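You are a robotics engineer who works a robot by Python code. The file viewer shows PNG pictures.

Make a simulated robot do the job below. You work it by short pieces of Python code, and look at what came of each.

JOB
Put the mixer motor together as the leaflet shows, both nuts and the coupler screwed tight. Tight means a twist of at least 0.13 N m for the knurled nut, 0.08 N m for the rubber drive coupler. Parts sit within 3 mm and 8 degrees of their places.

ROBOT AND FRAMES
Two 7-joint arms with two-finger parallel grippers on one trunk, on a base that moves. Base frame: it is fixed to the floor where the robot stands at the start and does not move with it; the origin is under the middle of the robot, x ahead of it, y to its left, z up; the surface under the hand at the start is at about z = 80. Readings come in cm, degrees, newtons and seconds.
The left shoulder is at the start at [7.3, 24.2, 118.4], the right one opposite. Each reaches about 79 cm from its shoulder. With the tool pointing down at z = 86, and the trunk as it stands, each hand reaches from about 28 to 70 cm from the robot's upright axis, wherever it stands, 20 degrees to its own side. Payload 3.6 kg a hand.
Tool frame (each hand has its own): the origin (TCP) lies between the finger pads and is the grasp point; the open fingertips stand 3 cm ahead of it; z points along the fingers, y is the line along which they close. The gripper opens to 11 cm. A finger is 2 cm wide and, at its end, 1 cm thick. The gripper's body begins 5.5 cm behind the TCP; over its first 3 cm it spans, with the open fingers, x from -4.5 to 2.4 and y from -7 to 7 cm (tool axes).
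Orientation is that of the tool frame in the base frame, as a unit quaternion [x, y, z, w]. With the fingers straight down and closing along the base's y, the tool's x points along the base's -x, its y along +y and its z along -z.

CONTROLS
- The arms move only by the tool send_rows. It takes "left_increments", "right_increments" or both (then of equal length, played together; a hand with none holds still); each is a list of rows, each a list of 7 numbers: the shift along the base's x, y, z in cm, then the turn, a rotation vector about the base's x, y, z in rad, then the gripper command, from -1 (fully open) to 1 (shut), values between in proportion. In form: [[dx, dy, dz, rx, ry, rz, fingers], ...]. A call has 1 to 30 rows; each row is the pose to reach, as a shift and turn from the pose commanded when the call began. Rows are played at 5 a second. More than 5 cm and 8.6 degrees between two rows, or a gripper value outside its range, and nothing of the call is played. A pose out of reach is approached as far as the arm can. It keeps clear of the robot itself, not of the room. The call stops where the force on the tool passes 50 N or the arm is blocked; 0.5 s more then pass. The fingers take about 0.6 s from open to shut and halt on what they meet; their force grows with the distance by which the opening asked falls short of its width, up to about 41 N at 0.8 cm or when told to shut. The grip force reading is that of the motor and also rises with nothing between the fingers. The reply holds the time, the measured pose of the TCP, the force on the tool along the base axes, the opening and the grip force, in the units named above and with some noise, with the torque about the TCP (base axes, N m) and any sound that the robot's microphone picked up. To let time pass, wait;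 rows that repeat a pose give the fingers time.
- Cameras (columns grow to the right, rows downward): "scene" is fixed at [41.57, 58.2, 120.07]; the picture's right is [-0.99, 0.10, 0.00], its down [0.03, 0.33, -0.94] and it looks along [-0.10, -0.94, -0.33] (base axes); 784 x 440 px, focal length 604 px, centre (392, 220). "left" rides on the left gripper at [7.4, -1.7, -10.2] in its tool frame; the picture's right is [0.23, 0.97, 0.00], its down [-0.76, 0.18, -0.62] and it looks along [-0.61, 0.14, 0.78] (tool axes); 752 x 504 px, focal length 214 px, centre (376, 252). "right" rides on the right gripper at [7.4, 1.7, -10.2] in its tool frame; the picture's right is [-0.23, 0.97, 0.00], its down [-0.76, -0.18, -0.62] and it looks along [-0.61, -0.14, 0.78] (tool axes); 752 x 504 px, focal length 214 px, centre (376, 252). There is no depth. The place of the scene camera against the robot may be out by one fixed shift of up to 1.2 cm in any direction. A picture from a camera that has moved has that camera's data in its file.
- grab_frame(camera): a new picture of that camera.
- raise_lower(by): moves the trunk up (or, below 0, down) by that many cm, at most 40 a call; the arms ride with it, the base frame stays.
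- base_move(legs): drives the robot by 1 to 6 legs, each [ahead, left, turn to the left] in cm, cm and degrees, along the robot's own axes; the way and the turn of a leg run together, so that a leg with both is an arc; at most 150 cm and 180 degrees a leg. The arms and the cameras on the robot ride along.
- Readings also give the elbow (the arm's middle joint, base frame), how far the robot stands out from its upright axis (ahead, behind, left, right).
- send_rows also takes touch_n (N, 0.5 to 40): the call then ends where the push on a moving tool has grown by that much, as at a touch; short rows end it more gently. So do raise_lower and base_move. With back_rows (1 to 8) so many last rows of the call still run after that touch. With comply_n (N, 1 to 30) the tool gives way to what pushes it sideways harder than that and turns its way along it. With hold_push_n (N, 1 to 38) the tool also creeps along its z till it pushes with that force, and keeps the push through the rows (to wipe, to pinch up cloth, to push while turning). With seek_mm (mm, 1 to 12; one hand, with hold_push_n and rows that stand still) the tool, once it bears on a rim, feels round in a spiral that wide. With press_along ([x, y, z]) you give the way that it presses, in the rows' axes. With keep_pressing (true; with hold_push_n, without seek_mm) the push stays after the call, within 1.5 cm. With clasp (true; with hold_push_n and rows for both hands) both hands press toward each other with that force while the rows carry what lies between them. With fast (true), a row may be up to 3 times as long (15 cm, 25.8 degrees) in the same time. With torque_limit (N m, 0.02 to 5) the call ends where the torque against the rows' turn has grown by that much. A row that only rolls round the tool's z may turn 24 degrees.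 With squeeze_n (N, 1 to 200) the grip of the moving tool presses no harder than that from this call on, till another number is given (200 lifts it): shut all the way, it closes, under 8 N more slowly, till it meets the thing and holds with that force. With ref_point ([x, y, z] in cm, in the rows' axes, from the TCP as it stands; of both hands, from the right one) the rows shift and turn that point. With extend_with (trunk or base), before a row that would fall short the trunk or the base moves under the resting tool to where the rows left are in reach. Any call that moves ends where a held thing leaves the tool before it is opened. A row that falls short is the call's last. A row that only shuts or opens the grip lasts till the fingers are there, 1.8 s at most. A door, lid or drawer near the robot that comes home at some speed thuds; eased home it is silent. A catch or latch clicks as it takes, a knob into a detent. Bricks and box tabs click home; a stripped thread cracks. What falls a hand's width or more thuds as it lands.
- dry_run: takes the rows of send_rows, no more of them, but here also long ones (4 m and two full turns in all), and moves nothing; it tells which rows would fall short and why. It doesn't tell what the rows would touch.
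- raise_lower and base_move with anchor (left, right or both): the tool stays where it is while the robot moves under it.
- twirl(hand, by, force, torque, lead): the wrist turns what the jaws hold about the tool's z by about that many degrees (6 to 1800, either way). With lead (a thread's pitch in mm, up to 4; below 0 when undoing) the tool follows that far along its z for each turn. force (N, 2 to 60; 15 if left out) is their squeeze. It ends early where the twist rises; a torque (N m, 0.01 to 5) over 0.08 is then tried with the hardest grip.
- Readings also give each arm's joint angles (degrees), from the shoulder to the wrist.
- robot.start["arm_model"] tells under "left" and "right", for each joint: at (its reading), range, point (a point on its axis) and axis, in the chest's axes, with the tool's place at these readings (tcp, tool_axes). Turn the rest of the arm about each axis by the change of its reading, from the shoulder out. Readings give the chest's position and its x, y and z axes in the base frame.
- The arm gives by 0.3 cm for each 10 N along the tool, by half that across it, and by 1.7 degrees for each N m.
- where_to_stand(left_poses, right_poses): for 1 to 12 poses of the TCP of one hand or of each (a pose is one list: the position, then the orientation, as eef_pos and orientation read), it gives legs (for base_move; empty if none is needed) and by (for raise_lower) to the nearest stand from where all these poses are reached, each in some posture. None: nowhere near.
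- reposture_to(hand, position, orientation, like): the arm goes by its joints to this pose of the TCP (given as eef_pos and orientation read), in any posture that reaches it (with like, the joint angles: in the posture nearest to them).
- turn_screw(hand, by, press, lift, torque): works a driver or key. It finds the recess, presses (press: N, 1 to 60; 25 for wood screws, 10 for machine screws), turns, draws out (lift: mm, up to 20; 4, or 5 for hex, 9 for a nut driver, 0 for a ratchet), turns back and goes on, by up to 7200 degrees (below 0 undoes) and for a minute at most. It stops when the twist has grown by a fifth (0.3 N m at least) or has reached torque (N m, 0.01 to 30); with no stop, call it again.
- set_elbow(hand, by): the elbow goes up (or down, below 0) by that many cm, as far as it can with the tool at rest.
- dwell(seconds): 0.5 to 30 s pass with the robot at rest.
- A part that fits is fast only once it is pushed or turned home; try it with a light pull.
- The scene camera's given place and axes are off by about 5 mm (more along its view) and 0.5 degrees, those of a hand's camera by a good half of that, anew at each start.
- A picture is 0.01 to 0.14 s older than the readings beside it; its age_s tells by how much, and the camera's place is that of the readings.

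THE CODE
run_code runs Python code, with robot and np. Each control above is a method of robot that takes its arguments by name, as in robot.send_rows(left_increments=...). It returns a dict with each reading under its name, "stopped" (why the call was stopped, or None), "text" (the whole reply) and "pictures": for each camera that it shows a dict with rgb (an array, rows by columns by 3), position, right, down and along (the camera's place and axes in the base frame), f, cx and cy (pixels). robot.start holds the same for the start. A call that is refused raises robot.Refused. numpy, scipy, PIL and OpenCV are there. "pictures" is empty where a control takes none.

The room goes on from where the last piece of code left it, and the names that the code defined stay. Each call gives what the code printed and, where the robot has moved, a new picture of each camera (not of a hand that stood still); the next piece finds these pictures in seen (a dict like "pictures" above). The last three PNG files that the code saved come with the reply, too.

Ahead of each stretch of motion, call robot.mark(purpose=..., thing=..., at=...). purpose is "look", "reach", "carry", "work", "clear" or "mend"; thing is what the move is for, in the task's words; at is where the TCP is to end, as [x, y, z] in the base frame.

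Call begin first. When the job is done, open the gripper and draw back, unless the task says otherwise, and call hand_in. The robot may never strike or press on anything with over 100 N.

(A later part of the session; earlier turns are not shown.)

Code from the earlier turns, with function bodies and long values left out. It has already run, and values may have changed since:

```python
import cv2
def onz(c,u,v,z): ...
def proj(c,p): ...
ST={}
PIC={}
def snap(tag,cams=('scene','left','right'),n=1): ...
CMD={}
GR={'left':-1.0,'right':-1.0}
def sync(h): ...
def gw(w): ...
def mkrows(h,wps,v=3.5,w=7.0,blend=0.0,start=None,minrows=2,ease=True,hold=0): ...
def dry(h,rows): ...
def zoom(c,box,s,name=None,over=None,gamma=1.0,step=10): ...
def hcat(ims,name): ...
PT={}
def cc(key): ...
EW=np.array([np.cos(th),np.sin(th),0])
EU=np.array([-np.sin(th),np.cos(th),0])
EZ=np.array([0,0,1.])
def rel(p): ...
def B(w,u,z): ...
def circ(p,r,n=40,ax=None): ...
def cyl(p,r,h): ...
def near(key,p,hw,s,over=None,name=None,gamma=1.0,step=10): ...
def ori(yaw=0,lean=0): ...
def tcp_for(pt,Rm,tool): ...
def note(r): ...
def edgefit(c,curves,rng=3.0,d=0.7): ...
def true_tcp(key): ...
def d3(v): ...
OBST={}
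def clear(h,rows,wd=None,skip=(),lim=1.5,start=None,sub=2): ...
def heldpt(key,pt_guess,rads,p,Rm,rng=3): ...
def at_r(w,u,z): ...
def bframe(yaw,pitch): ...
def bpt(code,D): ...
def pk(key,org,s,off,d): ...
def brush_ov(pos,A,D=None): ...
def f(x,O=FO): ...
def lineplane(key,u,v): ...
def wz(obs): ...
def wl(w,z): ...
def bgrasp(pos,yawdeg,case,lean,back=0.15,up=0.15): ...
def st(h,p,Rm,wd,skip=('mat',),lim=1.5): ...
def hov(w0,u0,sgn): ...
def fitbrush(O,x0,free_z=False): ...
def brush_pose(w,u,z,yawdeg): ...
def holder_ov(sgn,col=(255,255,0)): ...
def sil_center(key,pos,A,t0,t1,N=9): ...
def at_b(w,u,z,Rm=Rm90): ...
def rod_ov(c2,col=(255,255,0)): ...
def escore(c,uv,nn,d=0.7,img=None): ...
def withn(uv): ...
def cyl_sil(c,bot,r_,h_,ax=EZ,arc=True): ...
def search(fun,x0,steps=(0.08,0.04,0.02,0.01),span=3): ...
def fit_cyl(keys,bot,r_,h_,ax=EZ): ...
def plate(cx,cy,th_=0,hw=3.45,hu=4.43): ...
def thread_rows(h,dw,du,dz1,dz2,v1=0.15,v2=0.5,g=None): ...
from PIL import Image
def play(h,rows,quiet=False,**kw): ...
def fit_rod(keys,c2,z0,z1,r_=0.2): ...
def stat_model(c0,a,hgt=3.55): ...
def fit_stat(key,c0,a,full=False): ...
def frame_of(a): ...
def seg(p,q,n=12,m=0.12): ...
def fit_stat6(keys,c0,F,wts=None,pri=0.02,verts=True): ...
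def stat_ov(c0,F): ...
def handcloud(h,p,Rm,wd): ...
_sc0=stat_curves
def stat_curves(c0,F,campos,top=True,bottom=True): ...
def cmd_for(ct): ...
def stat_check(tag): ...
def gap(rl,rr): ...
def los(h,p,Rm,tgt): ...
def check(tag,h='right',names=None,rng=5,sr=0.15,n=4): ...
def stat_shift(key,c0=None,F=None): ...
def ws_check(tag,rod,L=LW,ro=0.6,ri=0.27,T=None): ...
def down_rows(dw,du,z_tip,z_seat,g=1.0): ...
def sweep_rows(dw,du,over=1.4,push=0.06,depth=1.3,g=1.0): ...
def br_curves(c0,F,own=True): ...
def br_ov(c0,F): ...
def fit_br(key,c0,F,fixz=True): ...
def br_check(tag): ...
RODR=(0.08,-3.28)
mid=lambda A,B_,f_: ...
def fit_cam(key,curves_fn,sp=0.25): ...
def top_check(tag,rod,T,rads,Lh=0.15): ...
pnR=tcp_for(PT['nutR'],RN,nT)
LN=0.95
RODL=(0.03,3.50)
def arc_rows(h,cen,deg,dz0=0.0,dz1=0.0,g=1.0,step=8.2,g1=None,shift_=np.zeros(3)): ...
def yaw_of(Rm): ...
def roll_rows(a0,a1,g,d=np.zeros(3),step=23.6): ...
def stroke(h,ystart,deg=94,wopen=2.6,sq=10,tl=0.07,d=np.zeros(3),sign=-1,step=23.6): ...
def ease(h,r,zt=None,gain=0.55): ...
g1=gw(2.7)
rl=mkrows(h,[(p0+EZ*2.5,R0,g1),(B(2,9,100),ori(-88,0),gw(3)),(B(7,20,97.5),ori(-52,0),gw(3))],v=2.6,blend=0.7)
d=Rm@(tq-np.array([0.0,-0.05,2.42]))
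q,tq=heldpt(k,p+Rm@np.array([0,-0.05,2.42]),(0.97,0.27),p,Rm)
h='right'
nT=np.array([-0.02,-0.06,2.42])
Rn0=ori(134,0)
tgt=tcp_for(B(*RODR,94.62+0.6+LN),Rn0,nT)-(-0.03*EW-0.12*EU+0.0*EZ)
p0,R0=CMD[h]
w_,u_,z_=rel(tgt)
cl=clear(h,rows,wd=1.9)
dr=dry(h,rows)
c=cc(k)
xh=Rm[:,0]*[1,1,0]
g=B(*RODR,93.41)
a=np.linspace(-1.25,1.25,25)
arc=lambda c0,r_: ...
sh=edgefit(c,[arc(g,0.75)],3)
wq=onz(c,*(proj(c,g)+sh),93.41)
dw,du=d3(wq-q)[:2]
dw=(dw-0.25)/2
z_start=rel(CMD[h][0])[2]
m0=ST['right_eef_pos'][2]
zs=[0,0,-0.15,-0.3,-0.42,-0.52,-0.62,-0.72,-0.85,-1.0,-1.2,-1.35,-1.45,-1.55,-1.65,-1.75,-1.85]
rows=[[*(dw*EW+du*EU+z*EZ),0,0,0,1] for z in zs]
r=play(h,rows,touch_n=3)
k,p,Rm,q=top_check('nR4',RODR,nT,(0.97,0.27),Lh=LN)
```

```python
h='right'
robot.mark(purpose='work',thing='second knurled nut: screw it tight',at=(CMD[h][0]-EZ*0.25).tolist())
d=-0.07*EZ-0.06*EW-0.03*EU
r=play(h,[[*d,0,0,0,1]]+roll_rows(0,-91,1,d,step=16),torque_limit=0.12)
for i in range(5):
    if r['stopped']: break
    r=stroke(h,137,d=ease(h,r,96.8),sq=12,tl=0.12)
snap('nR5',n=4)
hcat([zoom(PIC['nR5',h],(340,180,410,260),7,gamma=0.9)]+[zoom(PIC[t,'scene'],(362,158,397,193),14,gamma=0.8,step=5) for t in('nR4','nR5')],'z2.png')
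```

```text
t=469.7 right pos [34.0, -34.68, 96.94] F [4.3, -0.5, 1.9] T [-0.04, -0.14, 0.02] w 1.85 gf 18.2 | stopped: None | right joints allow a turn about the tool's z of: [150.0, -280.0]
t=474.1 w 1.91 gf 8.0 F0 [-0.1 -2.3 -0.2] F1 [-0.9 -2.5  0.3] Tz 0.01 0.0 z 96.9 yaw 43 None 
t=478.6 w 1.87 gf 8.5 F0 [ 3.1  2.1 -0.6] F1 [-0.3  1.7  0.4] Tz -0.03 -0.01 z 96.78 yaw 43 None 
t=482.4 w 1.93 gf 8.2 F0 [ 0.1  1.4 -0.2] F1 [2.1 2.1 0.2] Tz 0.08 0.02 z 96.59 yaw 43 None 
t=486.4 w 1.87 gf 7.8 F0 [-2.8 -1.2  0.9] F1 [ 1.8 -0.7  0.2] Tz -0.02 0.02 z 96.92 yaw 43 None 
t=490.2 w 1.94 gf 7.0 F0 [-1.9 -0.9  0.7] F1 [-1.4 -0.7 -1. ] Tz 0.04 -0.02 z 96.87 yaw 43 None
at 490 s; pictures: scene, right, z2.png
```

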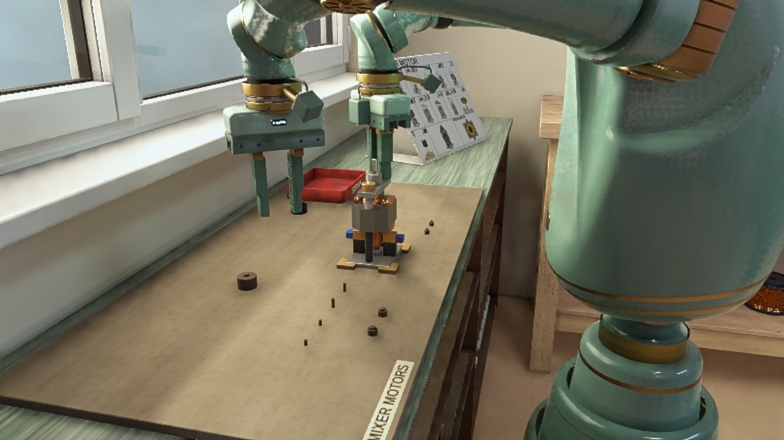

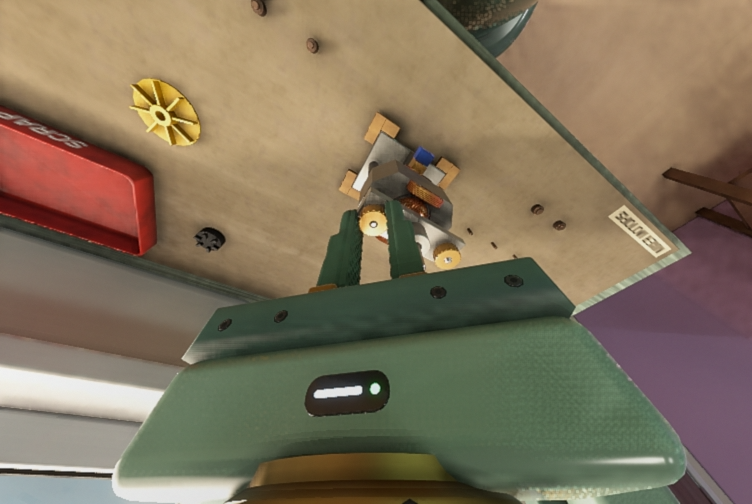

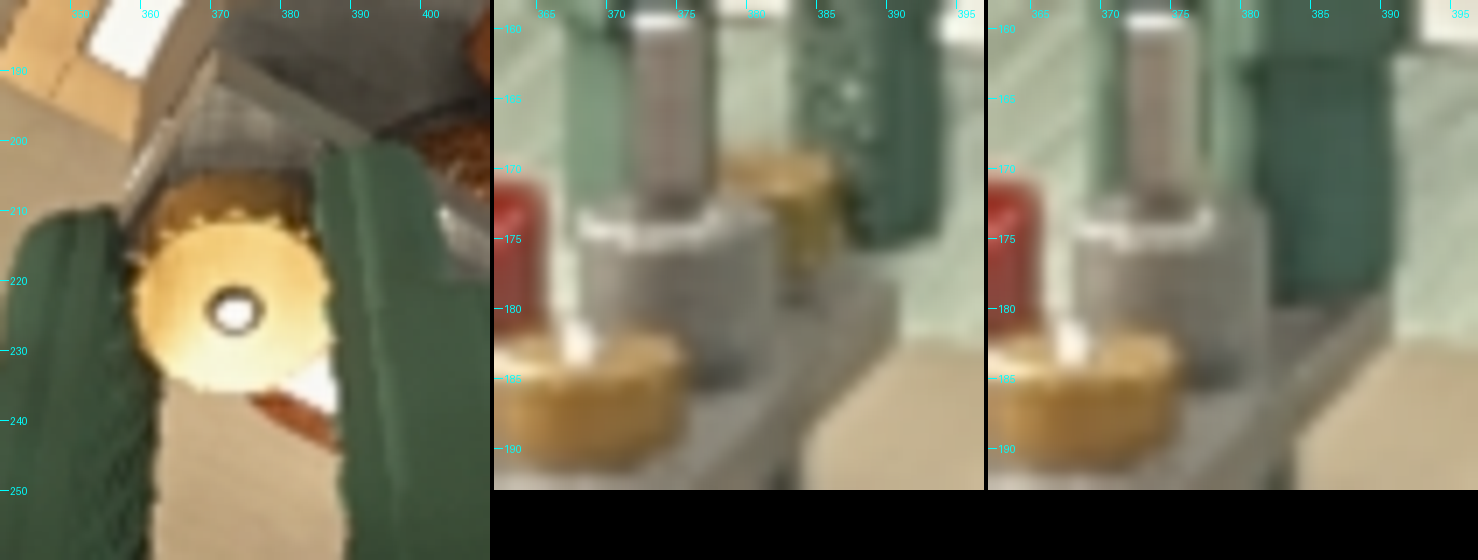

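```python
import inspect
robot.mark(purpose='work',thing='right knurled nut',at=[34.0,-34.6,96.8])
for i in range(4):
    r=stroke('right',137,d=ease('right',r,96.8),sq=12,tl=0.12)
    if r['stopped']: break
```

```text
t=494.0 w 1.87 gf 8.3 F0 [ 0.7  0.5 -0.3] F1 [-0.8  0.4 -0.7] Tz -0.02 0.01 z 96.85 yaw 43 None 
t=497.3 w 1.92 gf 7.7 F0 [-1.3 -2.6  1.1] F1 [0.3 1.7 0.3] Tz 0.0 -0.01 z 96.85 yaw 43 None 
t=501.4 w 1.87 gf 8.0 F0 [-1.7 -2.8 -1.2] F1 [-0.2 -1.9 -0.1] Tz 0.01 0.0 z 96.91 yaw 43 None 
t=505.0 w 1.91 gf 7.1 F0 [-2.1 -3.2  1.1] F1 [ 1.2  1.5 -0.1] Tz -0.01 0.01 z 96.79 yaw 43 None
at 505 s; pictures: scene
```

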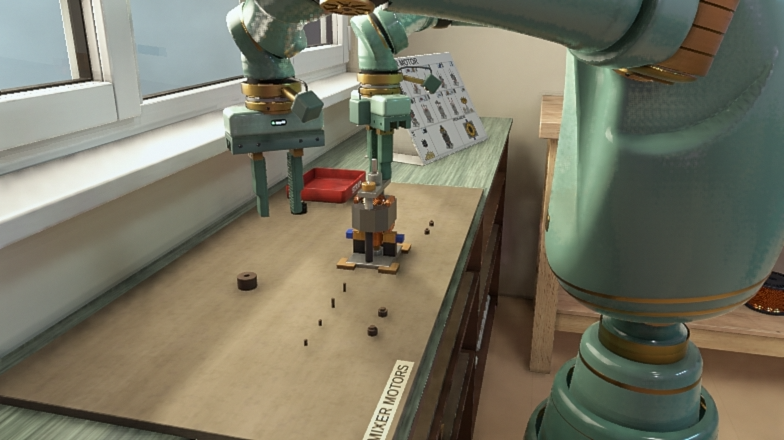

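```python
for i in range(4):
    r=stroke('right',137,d=ease('right',r,96.8),sq=12,tl=0.12)
    if r['stopped'] or r['right_torque'][2]>0.06: break
```

```text
t=509.1 w 1.87 gf 9.8 F0 [-1.9 -0.  -0.2] F1 [-2.7 -1.   0.5] Tz 0.01 -0.01 z 96.79 yaw 43 None 
t=513.0 w 1.94 gf 8.4 F0 [1.5 0.8 0. ] F1 [ 2.4 -2.   1. ] Tz 0.01 0.03 z 96.78 yaw 43 None 
t=517.1 w 1.89 gf 7.7 F0 [1.5 0.4 1.1] F1 [-1.8 -1.  -0.4] Tz 0.01 -0.01 z 96.7 yaw 43 None 
t=520.7 w 1.92 gf 8.5 F0 [0.4 0.1 2.3] F1 [-3.3 -0.6 -0.5] Tz 0.0 0.01 z 96.73 yaw 43 None
at 521 s; pictures: scene
```

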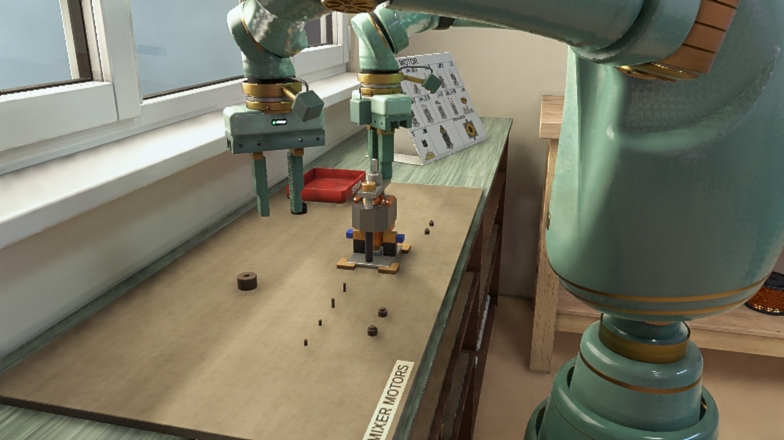

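```python
snap('nR14',n=4)
q=B(*RODR,94.36)
ov=[circ(q,1.0),circ(B(*RODR,94.62),0.17),circ(B(*RODR,93.4),1.0)]
hcat([near(('nR14','right'),q,(25,30),10,None,gamma=0.8),near(('nR14','left'),q,(14,18),16,None,gamma=0.8),near(('nR14','scene'),q,(14,18),16,None,gamma=0.8)],'z.png')
```

```text
at 521 s; pictures: z.png
```

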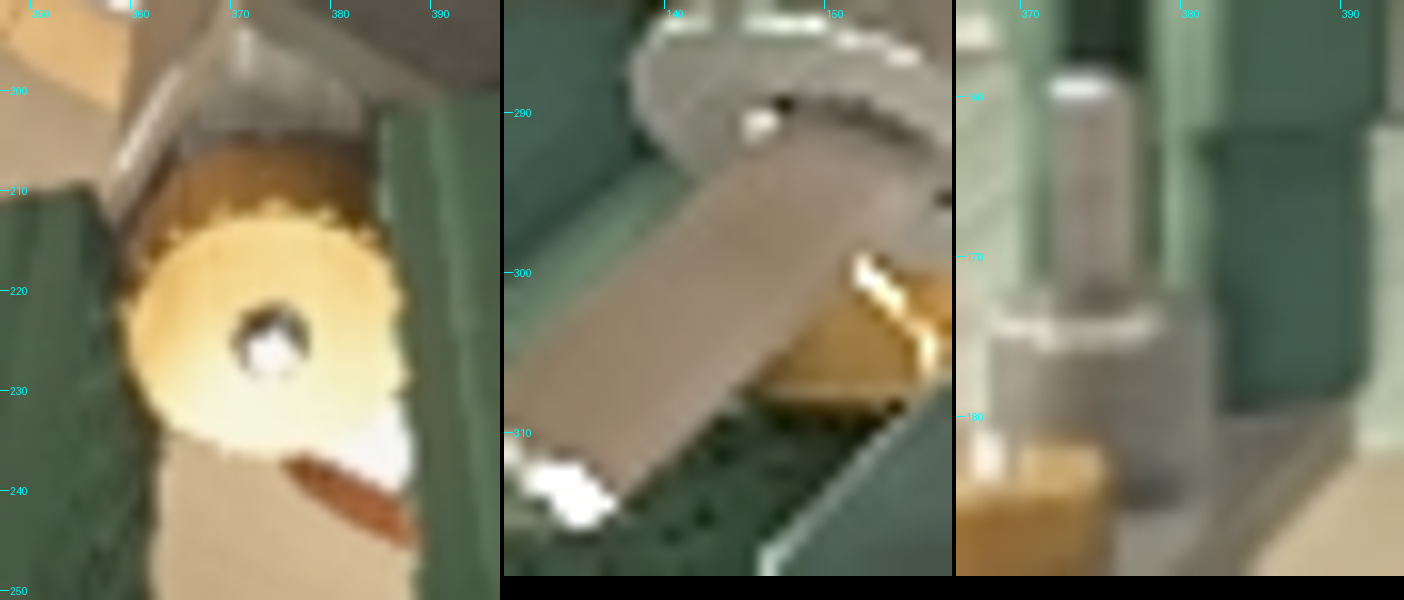

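```python
r=stroke('right',137,d=ease('right',r,96.8),sq=200,tl=0.15,step=11)
```

```text
t=525.3 w 1.78 gf 40.8 F0 [-0.3  2.2  1.1] F1 [3.2 2.3 1.1] Tz 0.02 0.04 z 96.63 yaw 43 None
at 525 s; pictures: scene
```

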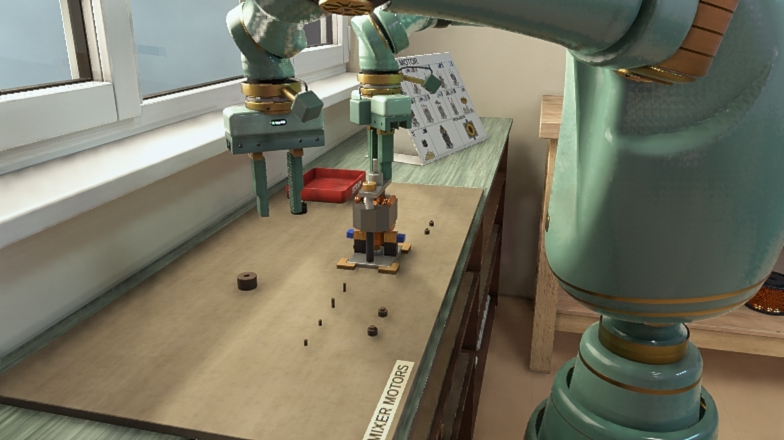

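```python
r=stroke('right',137,d=ease('right',r,96.8),sq=200,tl=0.15,step=9)
```

```text
t=530.2 w 1.86 gf 41.1 F0 [-0.9 -0.7  1.3] F1 [-1.5 -1.8  2.7] Tz 0.05 0.11 z 96.84 yaw 43 None
at 530 s; pictures: scene
```

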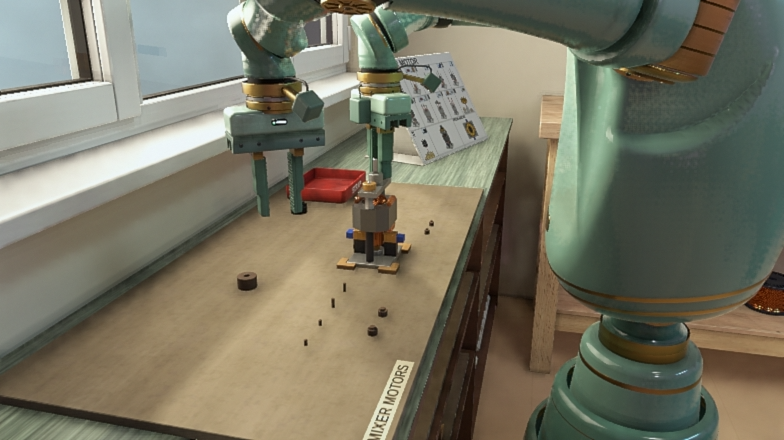

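```python
r=stroke('right',110,deg=60,d=ease('right',r,96.8),sq=200,tl=0.2,step=5)
print(r['text'][:1200])
```

```text
t=536.2 w 1.84 gf 41.4 F0 [-0.9 -2.5  1. ] F1 [1.  0.9 0.4] Tz 0.06 -0.14 z 96.95 yaw 75 stopped in row 8 (right hand): the torque grew by the amount asked; the commanded pose is now the measured one 
clock: 536.2
left_eef_pos: [48.31, -15.01, 97.75]
left_orientation: [0.585, 0.811, -0.003, -0.002]
left_contact_force: [-0.6, 1.3, -0.7]
left_torque: [-0.01, -0.02, -0.02]
left_gripper_width: 2.96
left_gripper_force: 0.0
left_joint angles: [112.7, 42.0, -111.9, 103.8, 124.6, -90.2, 33.2]
left_elbow: [39.99, 11.93, 123.39]
right_eef_pos: [33.96, -34.54, 96.95]
right_orientation: [-0.467, 0.884, 0.002, 0.001]
right_contact_force: [1.2, 0.5, 0.4]
right_torque: [0.01, 0.0, -0.14]
right_gripper_width: 1.81
right_gripper_force: 41.4
right_joint angles: [99.1, 18.9, -95.1, 106.8, 121.2, -102.4, 44.5]
right_elbow: [20.71, -60.49, 118.62]
right joints allow a turn about the tool's z of: [180.0, -250.0]
trunk travel left (down, up): [-30.0, 46.3]
robot x, y, heading: [-4.61, -17.99, -19.6]
stands out: [54.7, 29.6, 50.4, 37.0]
chest position: [0.68, -19.77, 118.71]
chest axes: [[0.9319, -0.3312, -0.1479], [0.3349, 0.9423, -0.0002], [0.1394, -0.0494, 0.989]]
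stopped in row 8 (right hand): the torque grew by the amount asked; the commanded pose is now the measured one
at 536 s; pictures: scene, right
```

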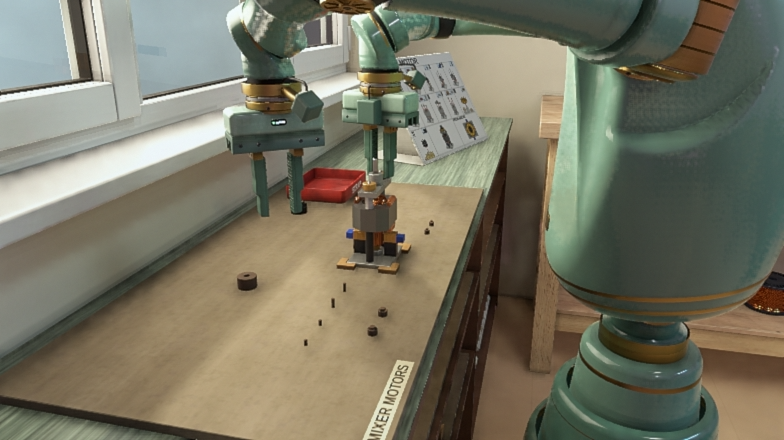

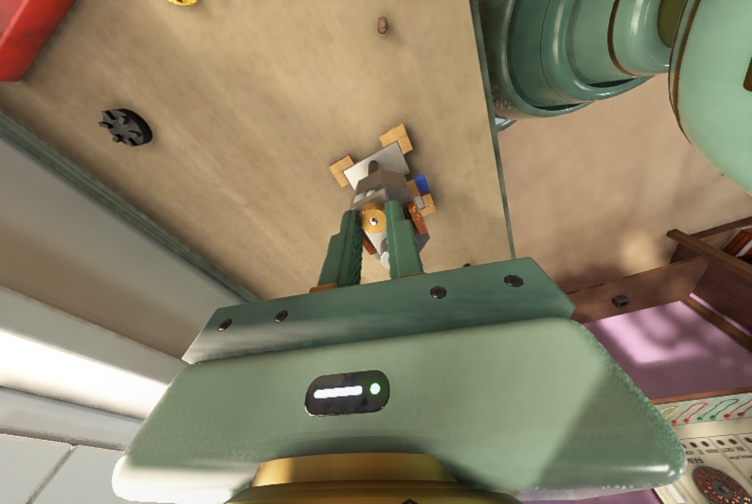

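```python
h='right'
rows=[[0,0,0,*(EZ*np.radians(-a)),1] for a in (1.5,3,4.5,6,6,6,6)]
r=play(h,rows,quiet=True,torque_limit=0.45)
print(r['right_torque'],r['right_contact_force'],r['stopped'],r.get('heard'),yaw_of(CMD[h][1]),r['right_gripper_force'])
```

```text
[0.06, 0.09, 0.2] [-1.4, 0.5, 0.3] None None 69.12333437910661 40.4
at 539 s; pictures: scene, right
```

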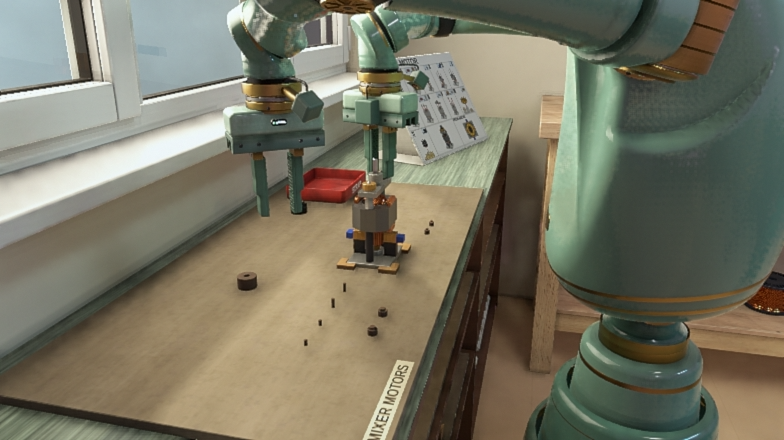

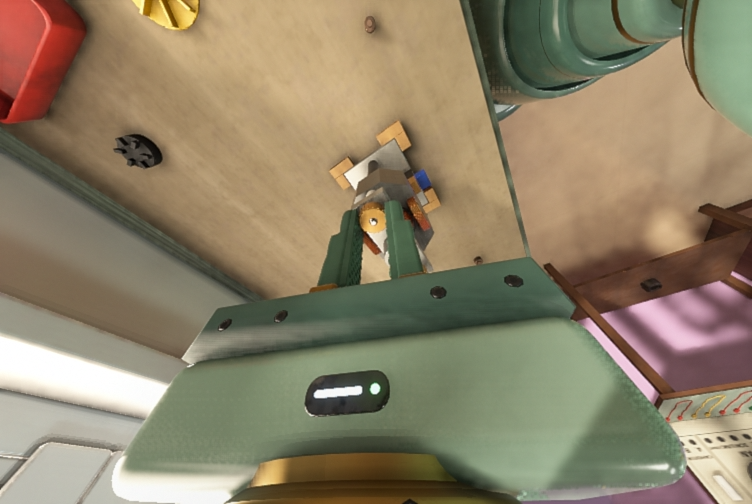

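```python
snap('nRdone',n=3)
pf=B(6.32,-23.95,82.0)
L=[]
for k,c in PIC.items():
    try:
        c2=cc(k); uv=proj(c2,pf); d=np.linalg.norm(np.array(c2['position'])-pf); dep=(pf-np.array(c2['position']))@np.array(c2['along'])
        if dep>0 and 20<uv[0]<c['rgb'].shape[1]-20 and 20<uv[1]<c['rgb'].shape[0]-20 and k[1]!='scene': L.append((round(dep,1),round(d,1),k,uv.round()))
    except Exception as e: pass
L.sort(key=lambda x:x[0])
for l in L[:14]: print(l)
hcat([near(l[2],pf,(40,40),6,None) for l in L[:3]],'z.png')
hcat([near(l[2],pf,(40,40),6,None) for l in L[3:6]],'z2.png')
```

```text
(np.float64(12.6), np.float64(22.8), ('wsA1', 'right'), array([ 69., 159.]))
(np.float64(14.3), np.float64(23.8), ('wsA0', 'right'), array([108., 153.]))
(np.float64(15.2), np.float64(29.4), ('w6', 'left'), array([ 24., 249.]))
(np.float64(15.4), np.float64(31.1), ('n8', 'left'), array([731., 128.]))
(np.float64(15.5), np.float64(31.3), ('n9', 'left'), array([729., 127.]))
(np.float64(15.6), np.float64(31.2), ('n6', 'left'), array([725., 131.]))
(np.float64(15.6), np.float64(31.2), ('n7', 'left'), array([724., 131.]))
(np.float64(17.7), np.float64(31.1), ('w5', 'left'), array([ 67., 240.]))
(np.float64(18.6), np.float64(31.5), ('w7', 'left'), array([ 86., 229.]))
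(np.float64(18.7), np.float64(33.7), ('rw3', 'right'), array([102.,  86.]))
(np.float64(19.1), np.float64(30.3), ('f7', 'left'), array([639., 241.]))
(np.float64(19.3), np.float64(22.6), ('b3', 'right'), array([391., 380.]))
(np.float64(20.5), np.float64(30.9), ('f5', 'left'), array([616., 258.]))
(np.float64(20.7), np.float64(31.1), ('f6', 'left'), array([616., 257.]))
at 539 s; pictures: z.png, z2.png
```

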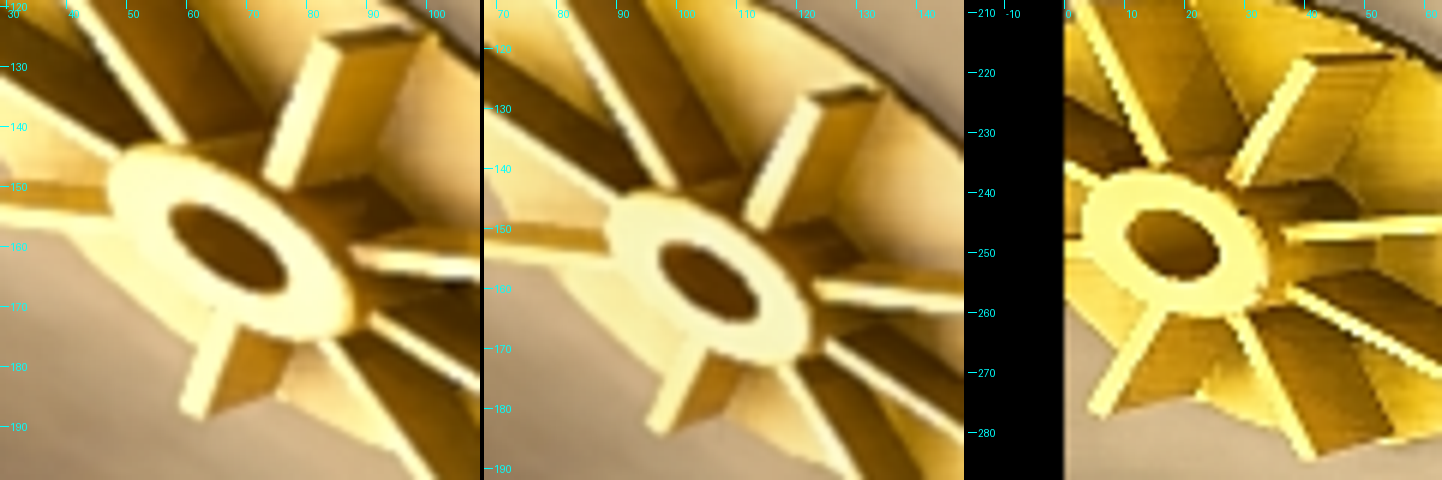

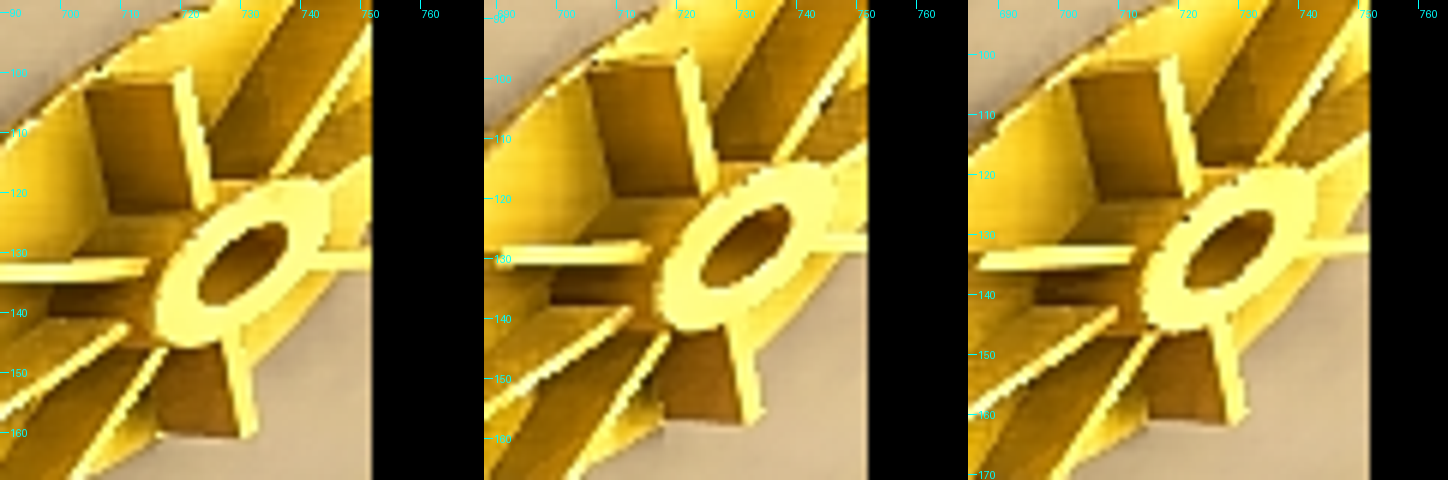

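```python
from PIL import ImageDraw
def ortho(key,cw,cu,z,half=4,ppc=55,rings=()):
    c=cc(key); g=np.arange(-half,half,1/ppc)
    Wg,Ug=np.meshgrid(cw-g,cu-g,indexing='ij')   # up = +w, left = +u
    P=B(0,0,z)[None,None]+Wg[...,None]*EW+Ug[...,None]*EU
    uv=proj(c,P.reshape(-1,3)).reshape(*Wg.shape,2).astype(np.float32)
    im=Image.fromarray(cv2.remap(c['rgb'],uv[...,0],uv[...,1],cv2.INTER_CUBIC))
    d=ImageDraw.Draw(im); m=half*ppc
    for r_ in rings: d.ellipse([m-r_*ppc,m-r_*ppc,m+r_*ppc,m+r_*ppc],outline=(255,0,0))
    d.line([m-6,m,m+6,m],fill=(0,255,255)); d.line([m,m-6,m,m+6],fill=(0,255,255)); d.text((4,4),str(key)+' z=%.2f'%z,fill=(0,255,255))
    return im
import cv2
hcat([ortho(('wsA1','right'),6.32,-23.95,82.0,rings=(0.88,2.9)),ortho(('f7','left'),6.32,-23.95,82.0,rings=(0.88,2.9)),ortho(('w7','left'),6.32,-23.95,82.0,rings=(0.88,2.9))],'z.png')
hcat([ortho(('wsA1','right'),6.32,-23.95,81.15,rings=(3.0,)),ortho(('f7','left'),6.32,-23.95,81.15,rings=(3.0,)),ortho(('w7','left'),6.32,-23.95,81.15,rings=(3.0,))],'z2.png')
```

```text
at 539 s; pictures: z.png, z2.png
```

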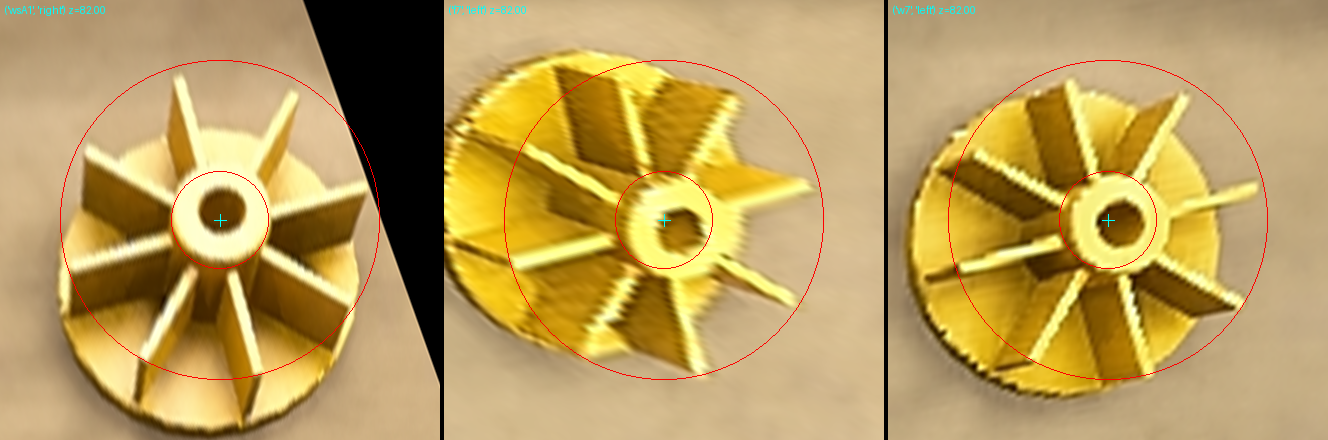

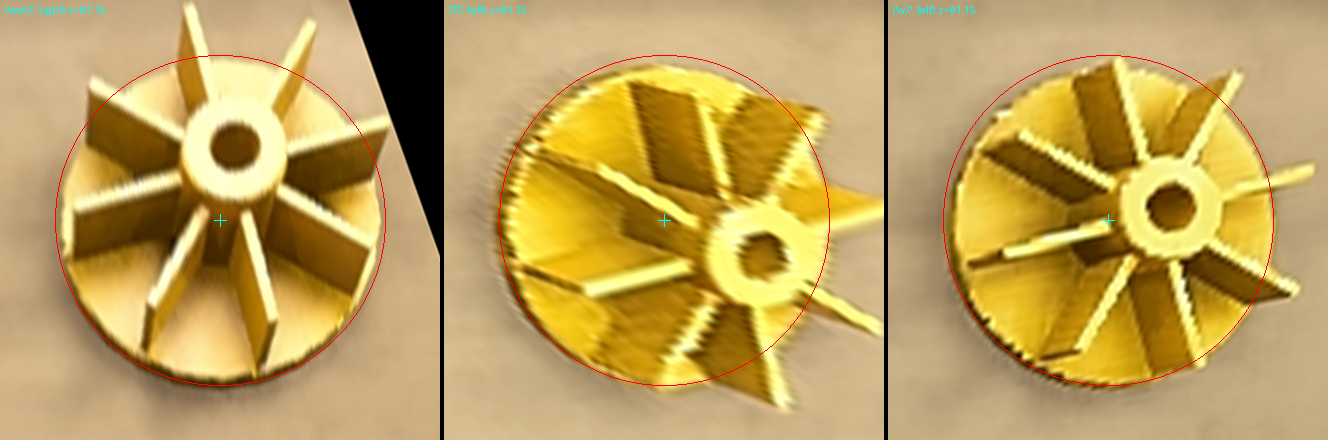

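```python
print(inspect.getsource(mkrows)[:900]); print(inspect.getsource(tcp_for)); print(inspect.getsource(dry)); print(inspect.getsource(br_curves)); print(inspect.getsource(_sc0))
OBST['nutRP']=('cyl',0.08,-3.28,1.0,93.3,94.4)
h='right'; p0,R0=CMD[h]; print(rel(p0),yaw_of(R0))
Rf=ori(60.5)
pH=tcp_for(B(6.32,-23.95,83.7),Rf,np.array([0,-0.05,3.2]))
rows_a=np.array([[0,0,0,0,0,0,gw(2.8)]])
GRs=GR[h]; GR[h]=gw(2.8)
rows_b=mkrows(h,[(p0+EZ*2.2,R0,gw(2.8)),(p0+EZ*2.8-EU*6+EW*1.5,mid(R0,Rf,0.3),gw(4.5)),(pH+EZ*3.0+EU*2,Rf,gw(7.6)),(pH,Rf,gw(7.6))],v=2.6,hold=2)
rows=np.vstack([rows_a,rows_b]); GR[h]=GRs
print(len(rows),clear(h,rows,wd=1.85,lim=1.2)); print(dry(h,rows))
```

```text
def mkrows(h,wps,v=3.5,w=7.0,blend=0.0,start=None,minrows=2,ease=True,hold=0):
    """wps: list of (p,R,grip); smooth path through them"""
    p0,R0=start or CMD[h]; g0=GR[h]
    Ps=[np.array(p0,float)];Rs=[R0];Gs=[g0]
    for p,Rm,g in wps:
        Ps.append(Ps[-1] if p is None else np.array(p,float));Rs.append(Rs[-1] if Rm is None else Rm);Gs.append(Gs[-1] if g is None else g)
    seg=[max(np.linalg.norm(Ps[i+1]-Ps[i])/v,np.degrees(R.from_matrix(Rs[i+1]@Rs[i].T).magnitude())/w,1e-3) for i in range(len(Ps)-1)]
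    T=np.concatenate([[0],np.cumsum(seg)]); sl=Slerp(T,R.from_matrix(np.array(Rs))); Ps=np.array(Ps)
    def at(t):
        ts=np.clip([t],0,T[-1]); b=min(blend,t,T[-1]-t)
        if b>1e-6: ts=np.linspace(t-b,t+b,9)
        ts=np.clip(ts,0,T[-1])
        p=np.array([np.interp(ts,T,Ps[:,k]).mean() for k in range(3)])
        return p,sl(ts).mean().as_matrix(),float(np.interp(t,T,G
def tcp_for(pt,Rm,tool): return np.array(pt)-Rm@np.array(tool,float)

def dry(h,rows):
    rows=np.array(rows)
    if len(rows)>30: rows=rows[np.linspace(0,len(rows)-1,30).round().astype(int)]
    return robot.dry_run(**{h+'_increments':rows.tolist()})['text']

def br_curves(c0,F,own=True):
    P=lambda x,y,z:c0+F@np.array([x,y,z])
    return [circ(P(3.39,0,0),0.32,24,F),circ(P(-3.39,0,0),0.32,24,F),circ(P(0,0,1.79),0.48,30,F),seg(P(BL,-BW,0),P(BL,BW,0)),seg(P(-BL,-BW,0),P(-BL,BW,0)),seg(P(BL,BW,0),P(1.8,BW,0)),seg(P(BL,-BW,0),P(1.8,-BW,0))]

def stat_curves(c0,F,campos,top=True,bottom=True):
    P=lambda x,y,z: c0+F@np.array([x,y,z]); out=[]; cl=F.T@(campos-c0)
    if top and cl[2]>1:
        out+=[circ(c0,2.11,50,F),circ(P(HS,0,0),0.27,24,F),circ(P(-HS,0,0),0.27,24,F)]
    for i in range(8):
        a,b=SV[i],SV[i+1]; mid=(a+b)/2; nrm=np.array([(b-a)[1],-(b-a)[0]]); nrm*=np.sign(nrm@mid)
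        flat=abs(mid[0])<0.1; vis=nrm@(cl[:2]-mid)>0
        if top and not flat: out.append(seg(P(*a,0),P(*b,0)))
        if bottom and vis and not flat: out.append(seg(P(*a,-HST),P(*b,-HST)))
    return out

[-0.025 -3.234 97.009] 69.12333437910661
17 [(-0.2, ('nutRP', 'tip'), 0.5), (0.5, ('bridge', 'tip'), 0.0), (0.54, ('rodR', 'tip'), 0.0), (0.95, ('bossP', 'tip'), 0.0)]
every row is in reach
at 539 s; pictures: scene
```

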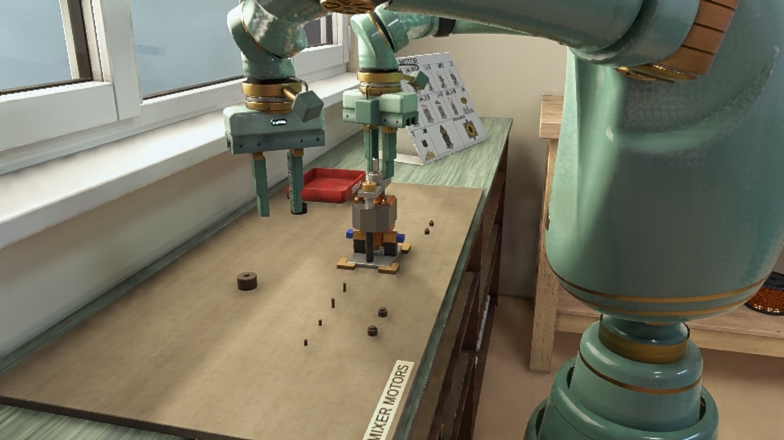

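```python
robot.mark(purpose='clear',thing='right knurled nut',at=(p0+EZ*2.6).tolist())
g=gw(2.8)
r=play(h,[[0,0,0,0,0,0,g],[0,0,0.4,0,0,0,g],[0,0,1.4,0,0,0,g],[0,0,2.6,0,0,0,g]],quiet=True)
print(r['stopped'],r['right_contact_force'],r['right_gripper_width'])
snap('nRup',n=4)
p0,R0=CMD[h]
robot.mark(purpose='reach',thing='yellow fan',at=tcp_for(B(6.32,-23.95,81.1),Rf,np.array([0,-0.05,3.2])).tolist())
rows=mkrows(h,[(p0+EZ*0.2-EU*6+EW*1.5,mid(R0,Rf,0.3),gw(4.5)),(pH+EZ*3.0+EU*2,Rf,gw(7.6)),(pH,Rf,gw(7.6))],v=2.8,blend=1.2,hold=2)
print(clear(h,rows,lim=1.2))
r=play(h,rows)
snap('fan0',n=4)
```

```text
None [0.5, -0.1, 0.3] 2.79
[]
t=542.8 right pos [33.03, -56.32, 86.72] F [0.1, -0.5, 0.4] T [0.01, 0.01, 0.01] w 7.66 gf 0.1 | stopped: None | right joints allow a turn about the tool's z of: [150.0, -200.0]
at 543 s; pictures: scene, right
```

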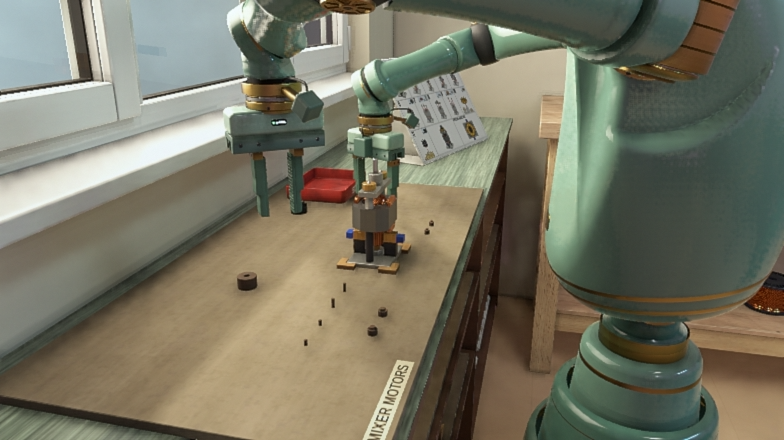

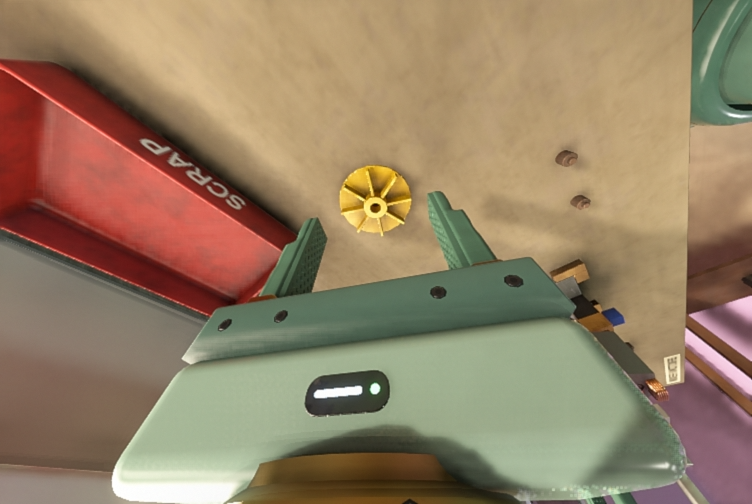

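```python
k=('fan0','right'); p,Rm=true_tcp(k)
print('tcp',rel(p).round(2),'cmd',rel(CMD[h][0]).round(2),'tilt',(Rm[:,2]@np.array([EW,EU]).T).round(4))
q,tq=heldpt(k,B(6.32,-23.95,82.15),(0.88,0.43),p,Rm); print('hub',rel(q).round(3),tq.round(3))
q2,tq2=heldpt(k,B(6.32,-23.95,81.18),(2.9,),p,Rm); print('disc',rel(q2).round(3),tq2.round(3))
def fan_ov(c0,b0=15.5,F=np.eye(3)):
    o=[circ(c0+EZ*1.15,0.88),circ(c0+EZ*1.15,0.43),(circ(c0+EZ*0.18,2.9),(0,255,255))]
    for i in range(8):
        a=np.radians(b0+45*i); e=np.cos(a)*EW+np.sin(a)*EU
        o.append((seg(c0+EZ*1.0+e*0.9,c0+EZ*1.0+e*2.8),(0,0,255)))
    return o
a=near(k,q,(45,50),7,fan_ov(q-EZ*1.15))
kk=('nRup','right'); ov=[circ(B(*RODR,94.36),1.0),circ(B(*RODR,94.62),0.17),circ(B(0.07,0.11,97.25),0.31),circ(B(0.07,0.11,95.05),1.05)]
b=near(kk,B(0.07,-2,95),(40,50),7,ov,gamma=0.8)
hcat([a,b],'z.png'); hcat([ortho(k,*rel(q)[:2],82.0,ppc=80,rings=(0.88,2.8))],'z2.png')
```

```text
tcp [  6.43 -24.06  86.83] cmd [  6.28 -23.93  86.9 ] tilt [-0.005  0.002]
hub [  6.377 -23.899  82.15 ] [-0.116  0.101  4.682]
disc [  6.403 -23.896  81.18 ] [-0.132  0.075  5.652]
at 543 s; pictures: z.png, z2.png
```

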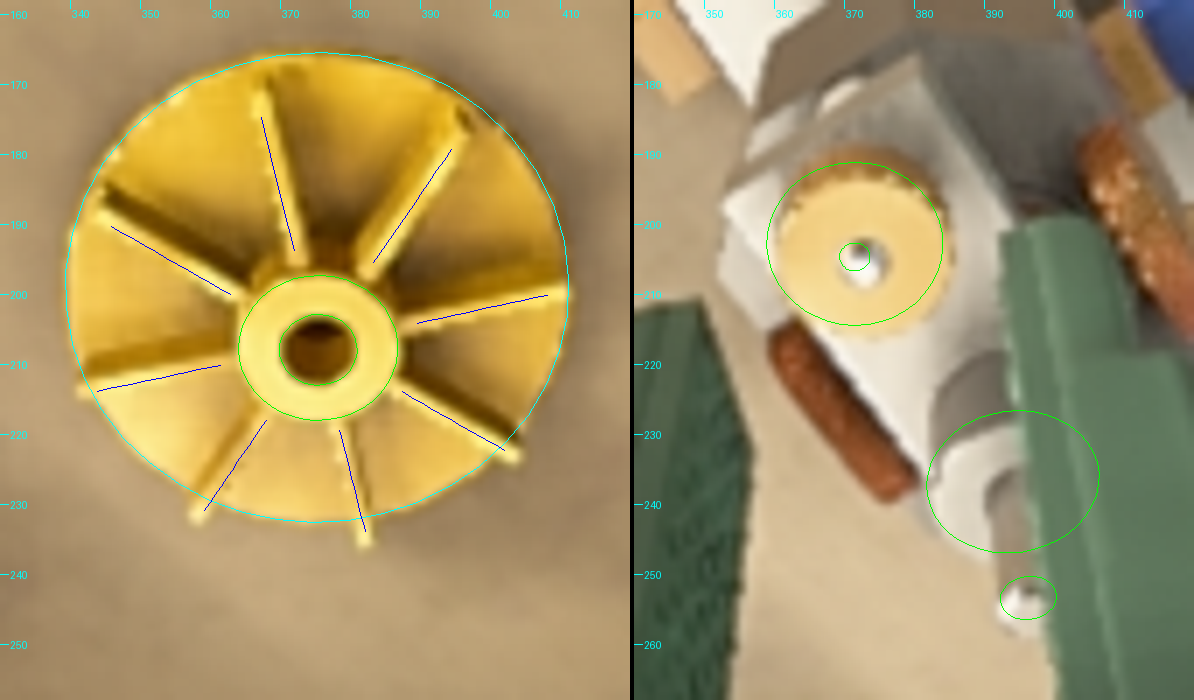

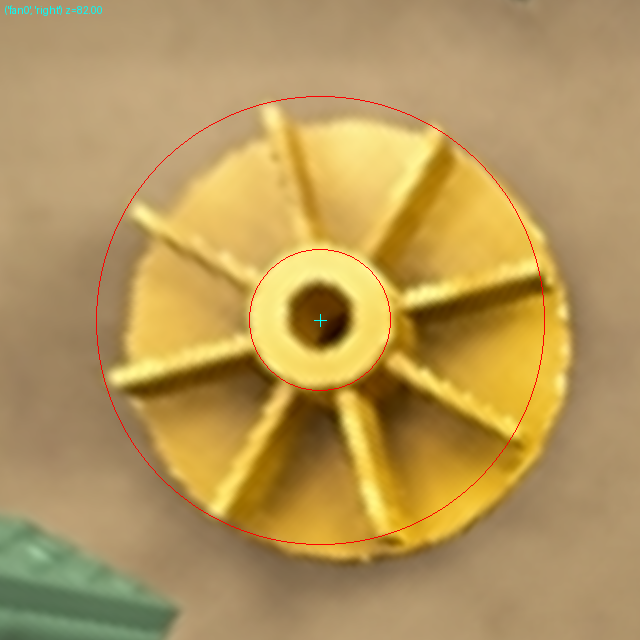

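```python
Rf=ori(59.6); pc,Rc=CMD[h]
d=Rm@np.array([-0.12,0.14,0]); dz=84.3-rel(p)[2]
rows=mkrows(h,[(pc+d+EZ*(-1.2),Rf,gw(7.2)),(pc+d+EZ*dz,Rf,gw(6.8))],v=0.7,hold=1)
r=play(h,rows,touch_n=4)
snap('fan1',n=2); k=('fan1','right'); p,Rm=true_tcp(k)
q,tq=heldpt(k,B(6.38,-23.9,82.15),(0.88,0.43),p,Rm); print('tcp',rel(p).round(2),'hub',rel(q).round(3),tq.round(3))
```

```text
t=544.7 right pos [33.09, -55.96, 84.23] F [-0.2, -0.7, -0.1] T [-0.01, -0.01, -0.01] w 6.81 gf 0.0 | stopped: None | right joints allow a turn about the tool's z of: [150.0, -190.0]
tcp [  6.34 -23.64  84.41] hub [  6.413 -23.748  82.15 ] [ 0.059 -0.121  2.264]
at 545 s; pictures: scene, right
```

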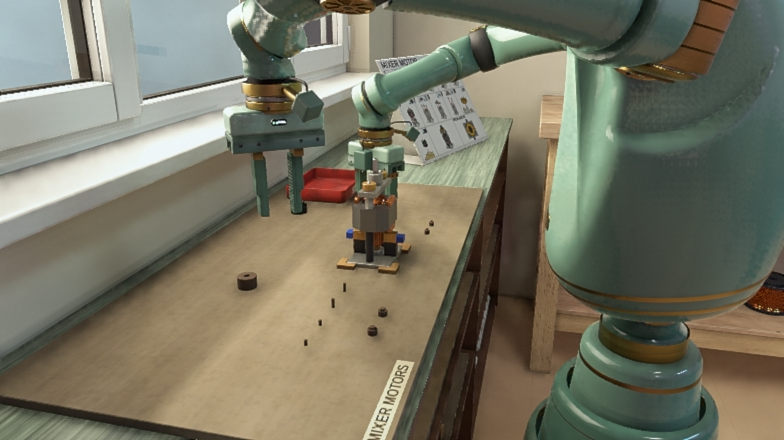

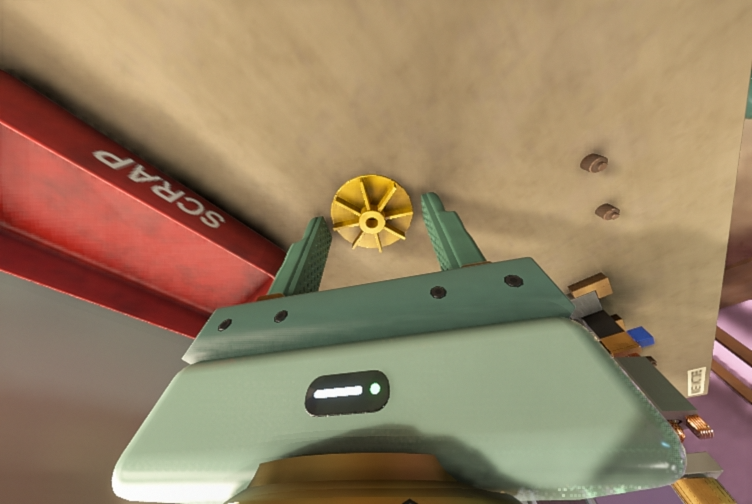

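```python
def fing_ov(p,Rm,wd):
    o=[]
    for s in(-1,1):
        y=-0.05+s*wd/2
        o.append((seg(p+Rm@np.array([-1.1,y,3.2]),p+Rm@np.array([1.1,y,3.2])),(255,0,0)))
        o.append((seg(p+Rm@np.array([0,y,3.2]),p+Rm@np.array([0,y,2.2])),(255,0,0)))
    return o
near(k,q,(48,75),7,fan_ov(q-EZ*1.15,14.55)+fing_ov(p,Rm,6.81),name='z.png')
```

```text
at 545 s; pictures: z.png
```

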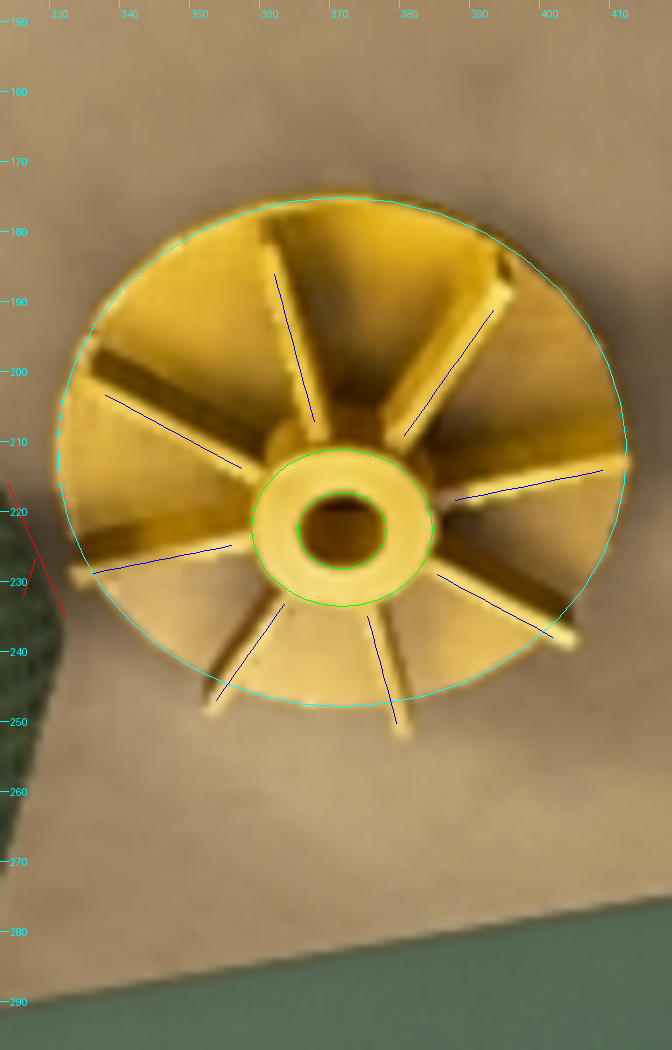

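```python
g=GR[h]
r=play(h,[[0,0,-0.08,0,0,0,g],[0,0,-0.16,0,0,0,gw(6.5)],[0,0,-0.22,0,0,0,gw(6.4)]],touch_n=2)
r=play(h,[[0,0,0,0,0,0,1],[0,0,0,0,0,0,1]],squeeze_n=22)
snap('fan2',n=3); k=('fan2','right'); p,Rm=true_tcp(k)
q,tq=heldpt(k,B(6.38,-23.8,82.15),(0.88,0.43),p,Rm); print('tcp',rel(p).round(2),'hub',rel(q).round(3),tq.round(3))
near(k,q,(75,48),7,fan_ov(q-EZ*1.15,14.55)+fing_ov(p,Rm,r['right_gripper_width']),name='z.png')
```

```text
t=545.9 right pos [33.1, -56.06, 84.27] F [-0.1, 0.4, 0.5] T [0.0, -0.03, -0.04] w 6.82 gf 0.0 | stopped: stopped in row 3 (right hand): the force on the tool changed by as much as was asked; the commanded pose now lies on the row's line, as far along as the tool got | right joints allow a turn about the tool's z of: [150.0, -190.0] / stopped in row 3 (right hand): the force on the tool changed by as much as was asked; the commanded pose now lies on the row's line, as far along as the tool got
t=547.2 right pos [33.07, -56.11, 84.25] F [-0.1, -1.5, 0.0] T [-0.01, -0.01, 0.0] w 5.71 gf 20.0 | stopped: None | right joints allow a turn about the tool's z of: [150.0, -190.0]
tcp [  6.3  -23.79  84.35] hub [  6.349 -23.803  82.15 ] [-0.014 -0.061  2.199]
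at 547 s; pictures: scene, right, z.png
```

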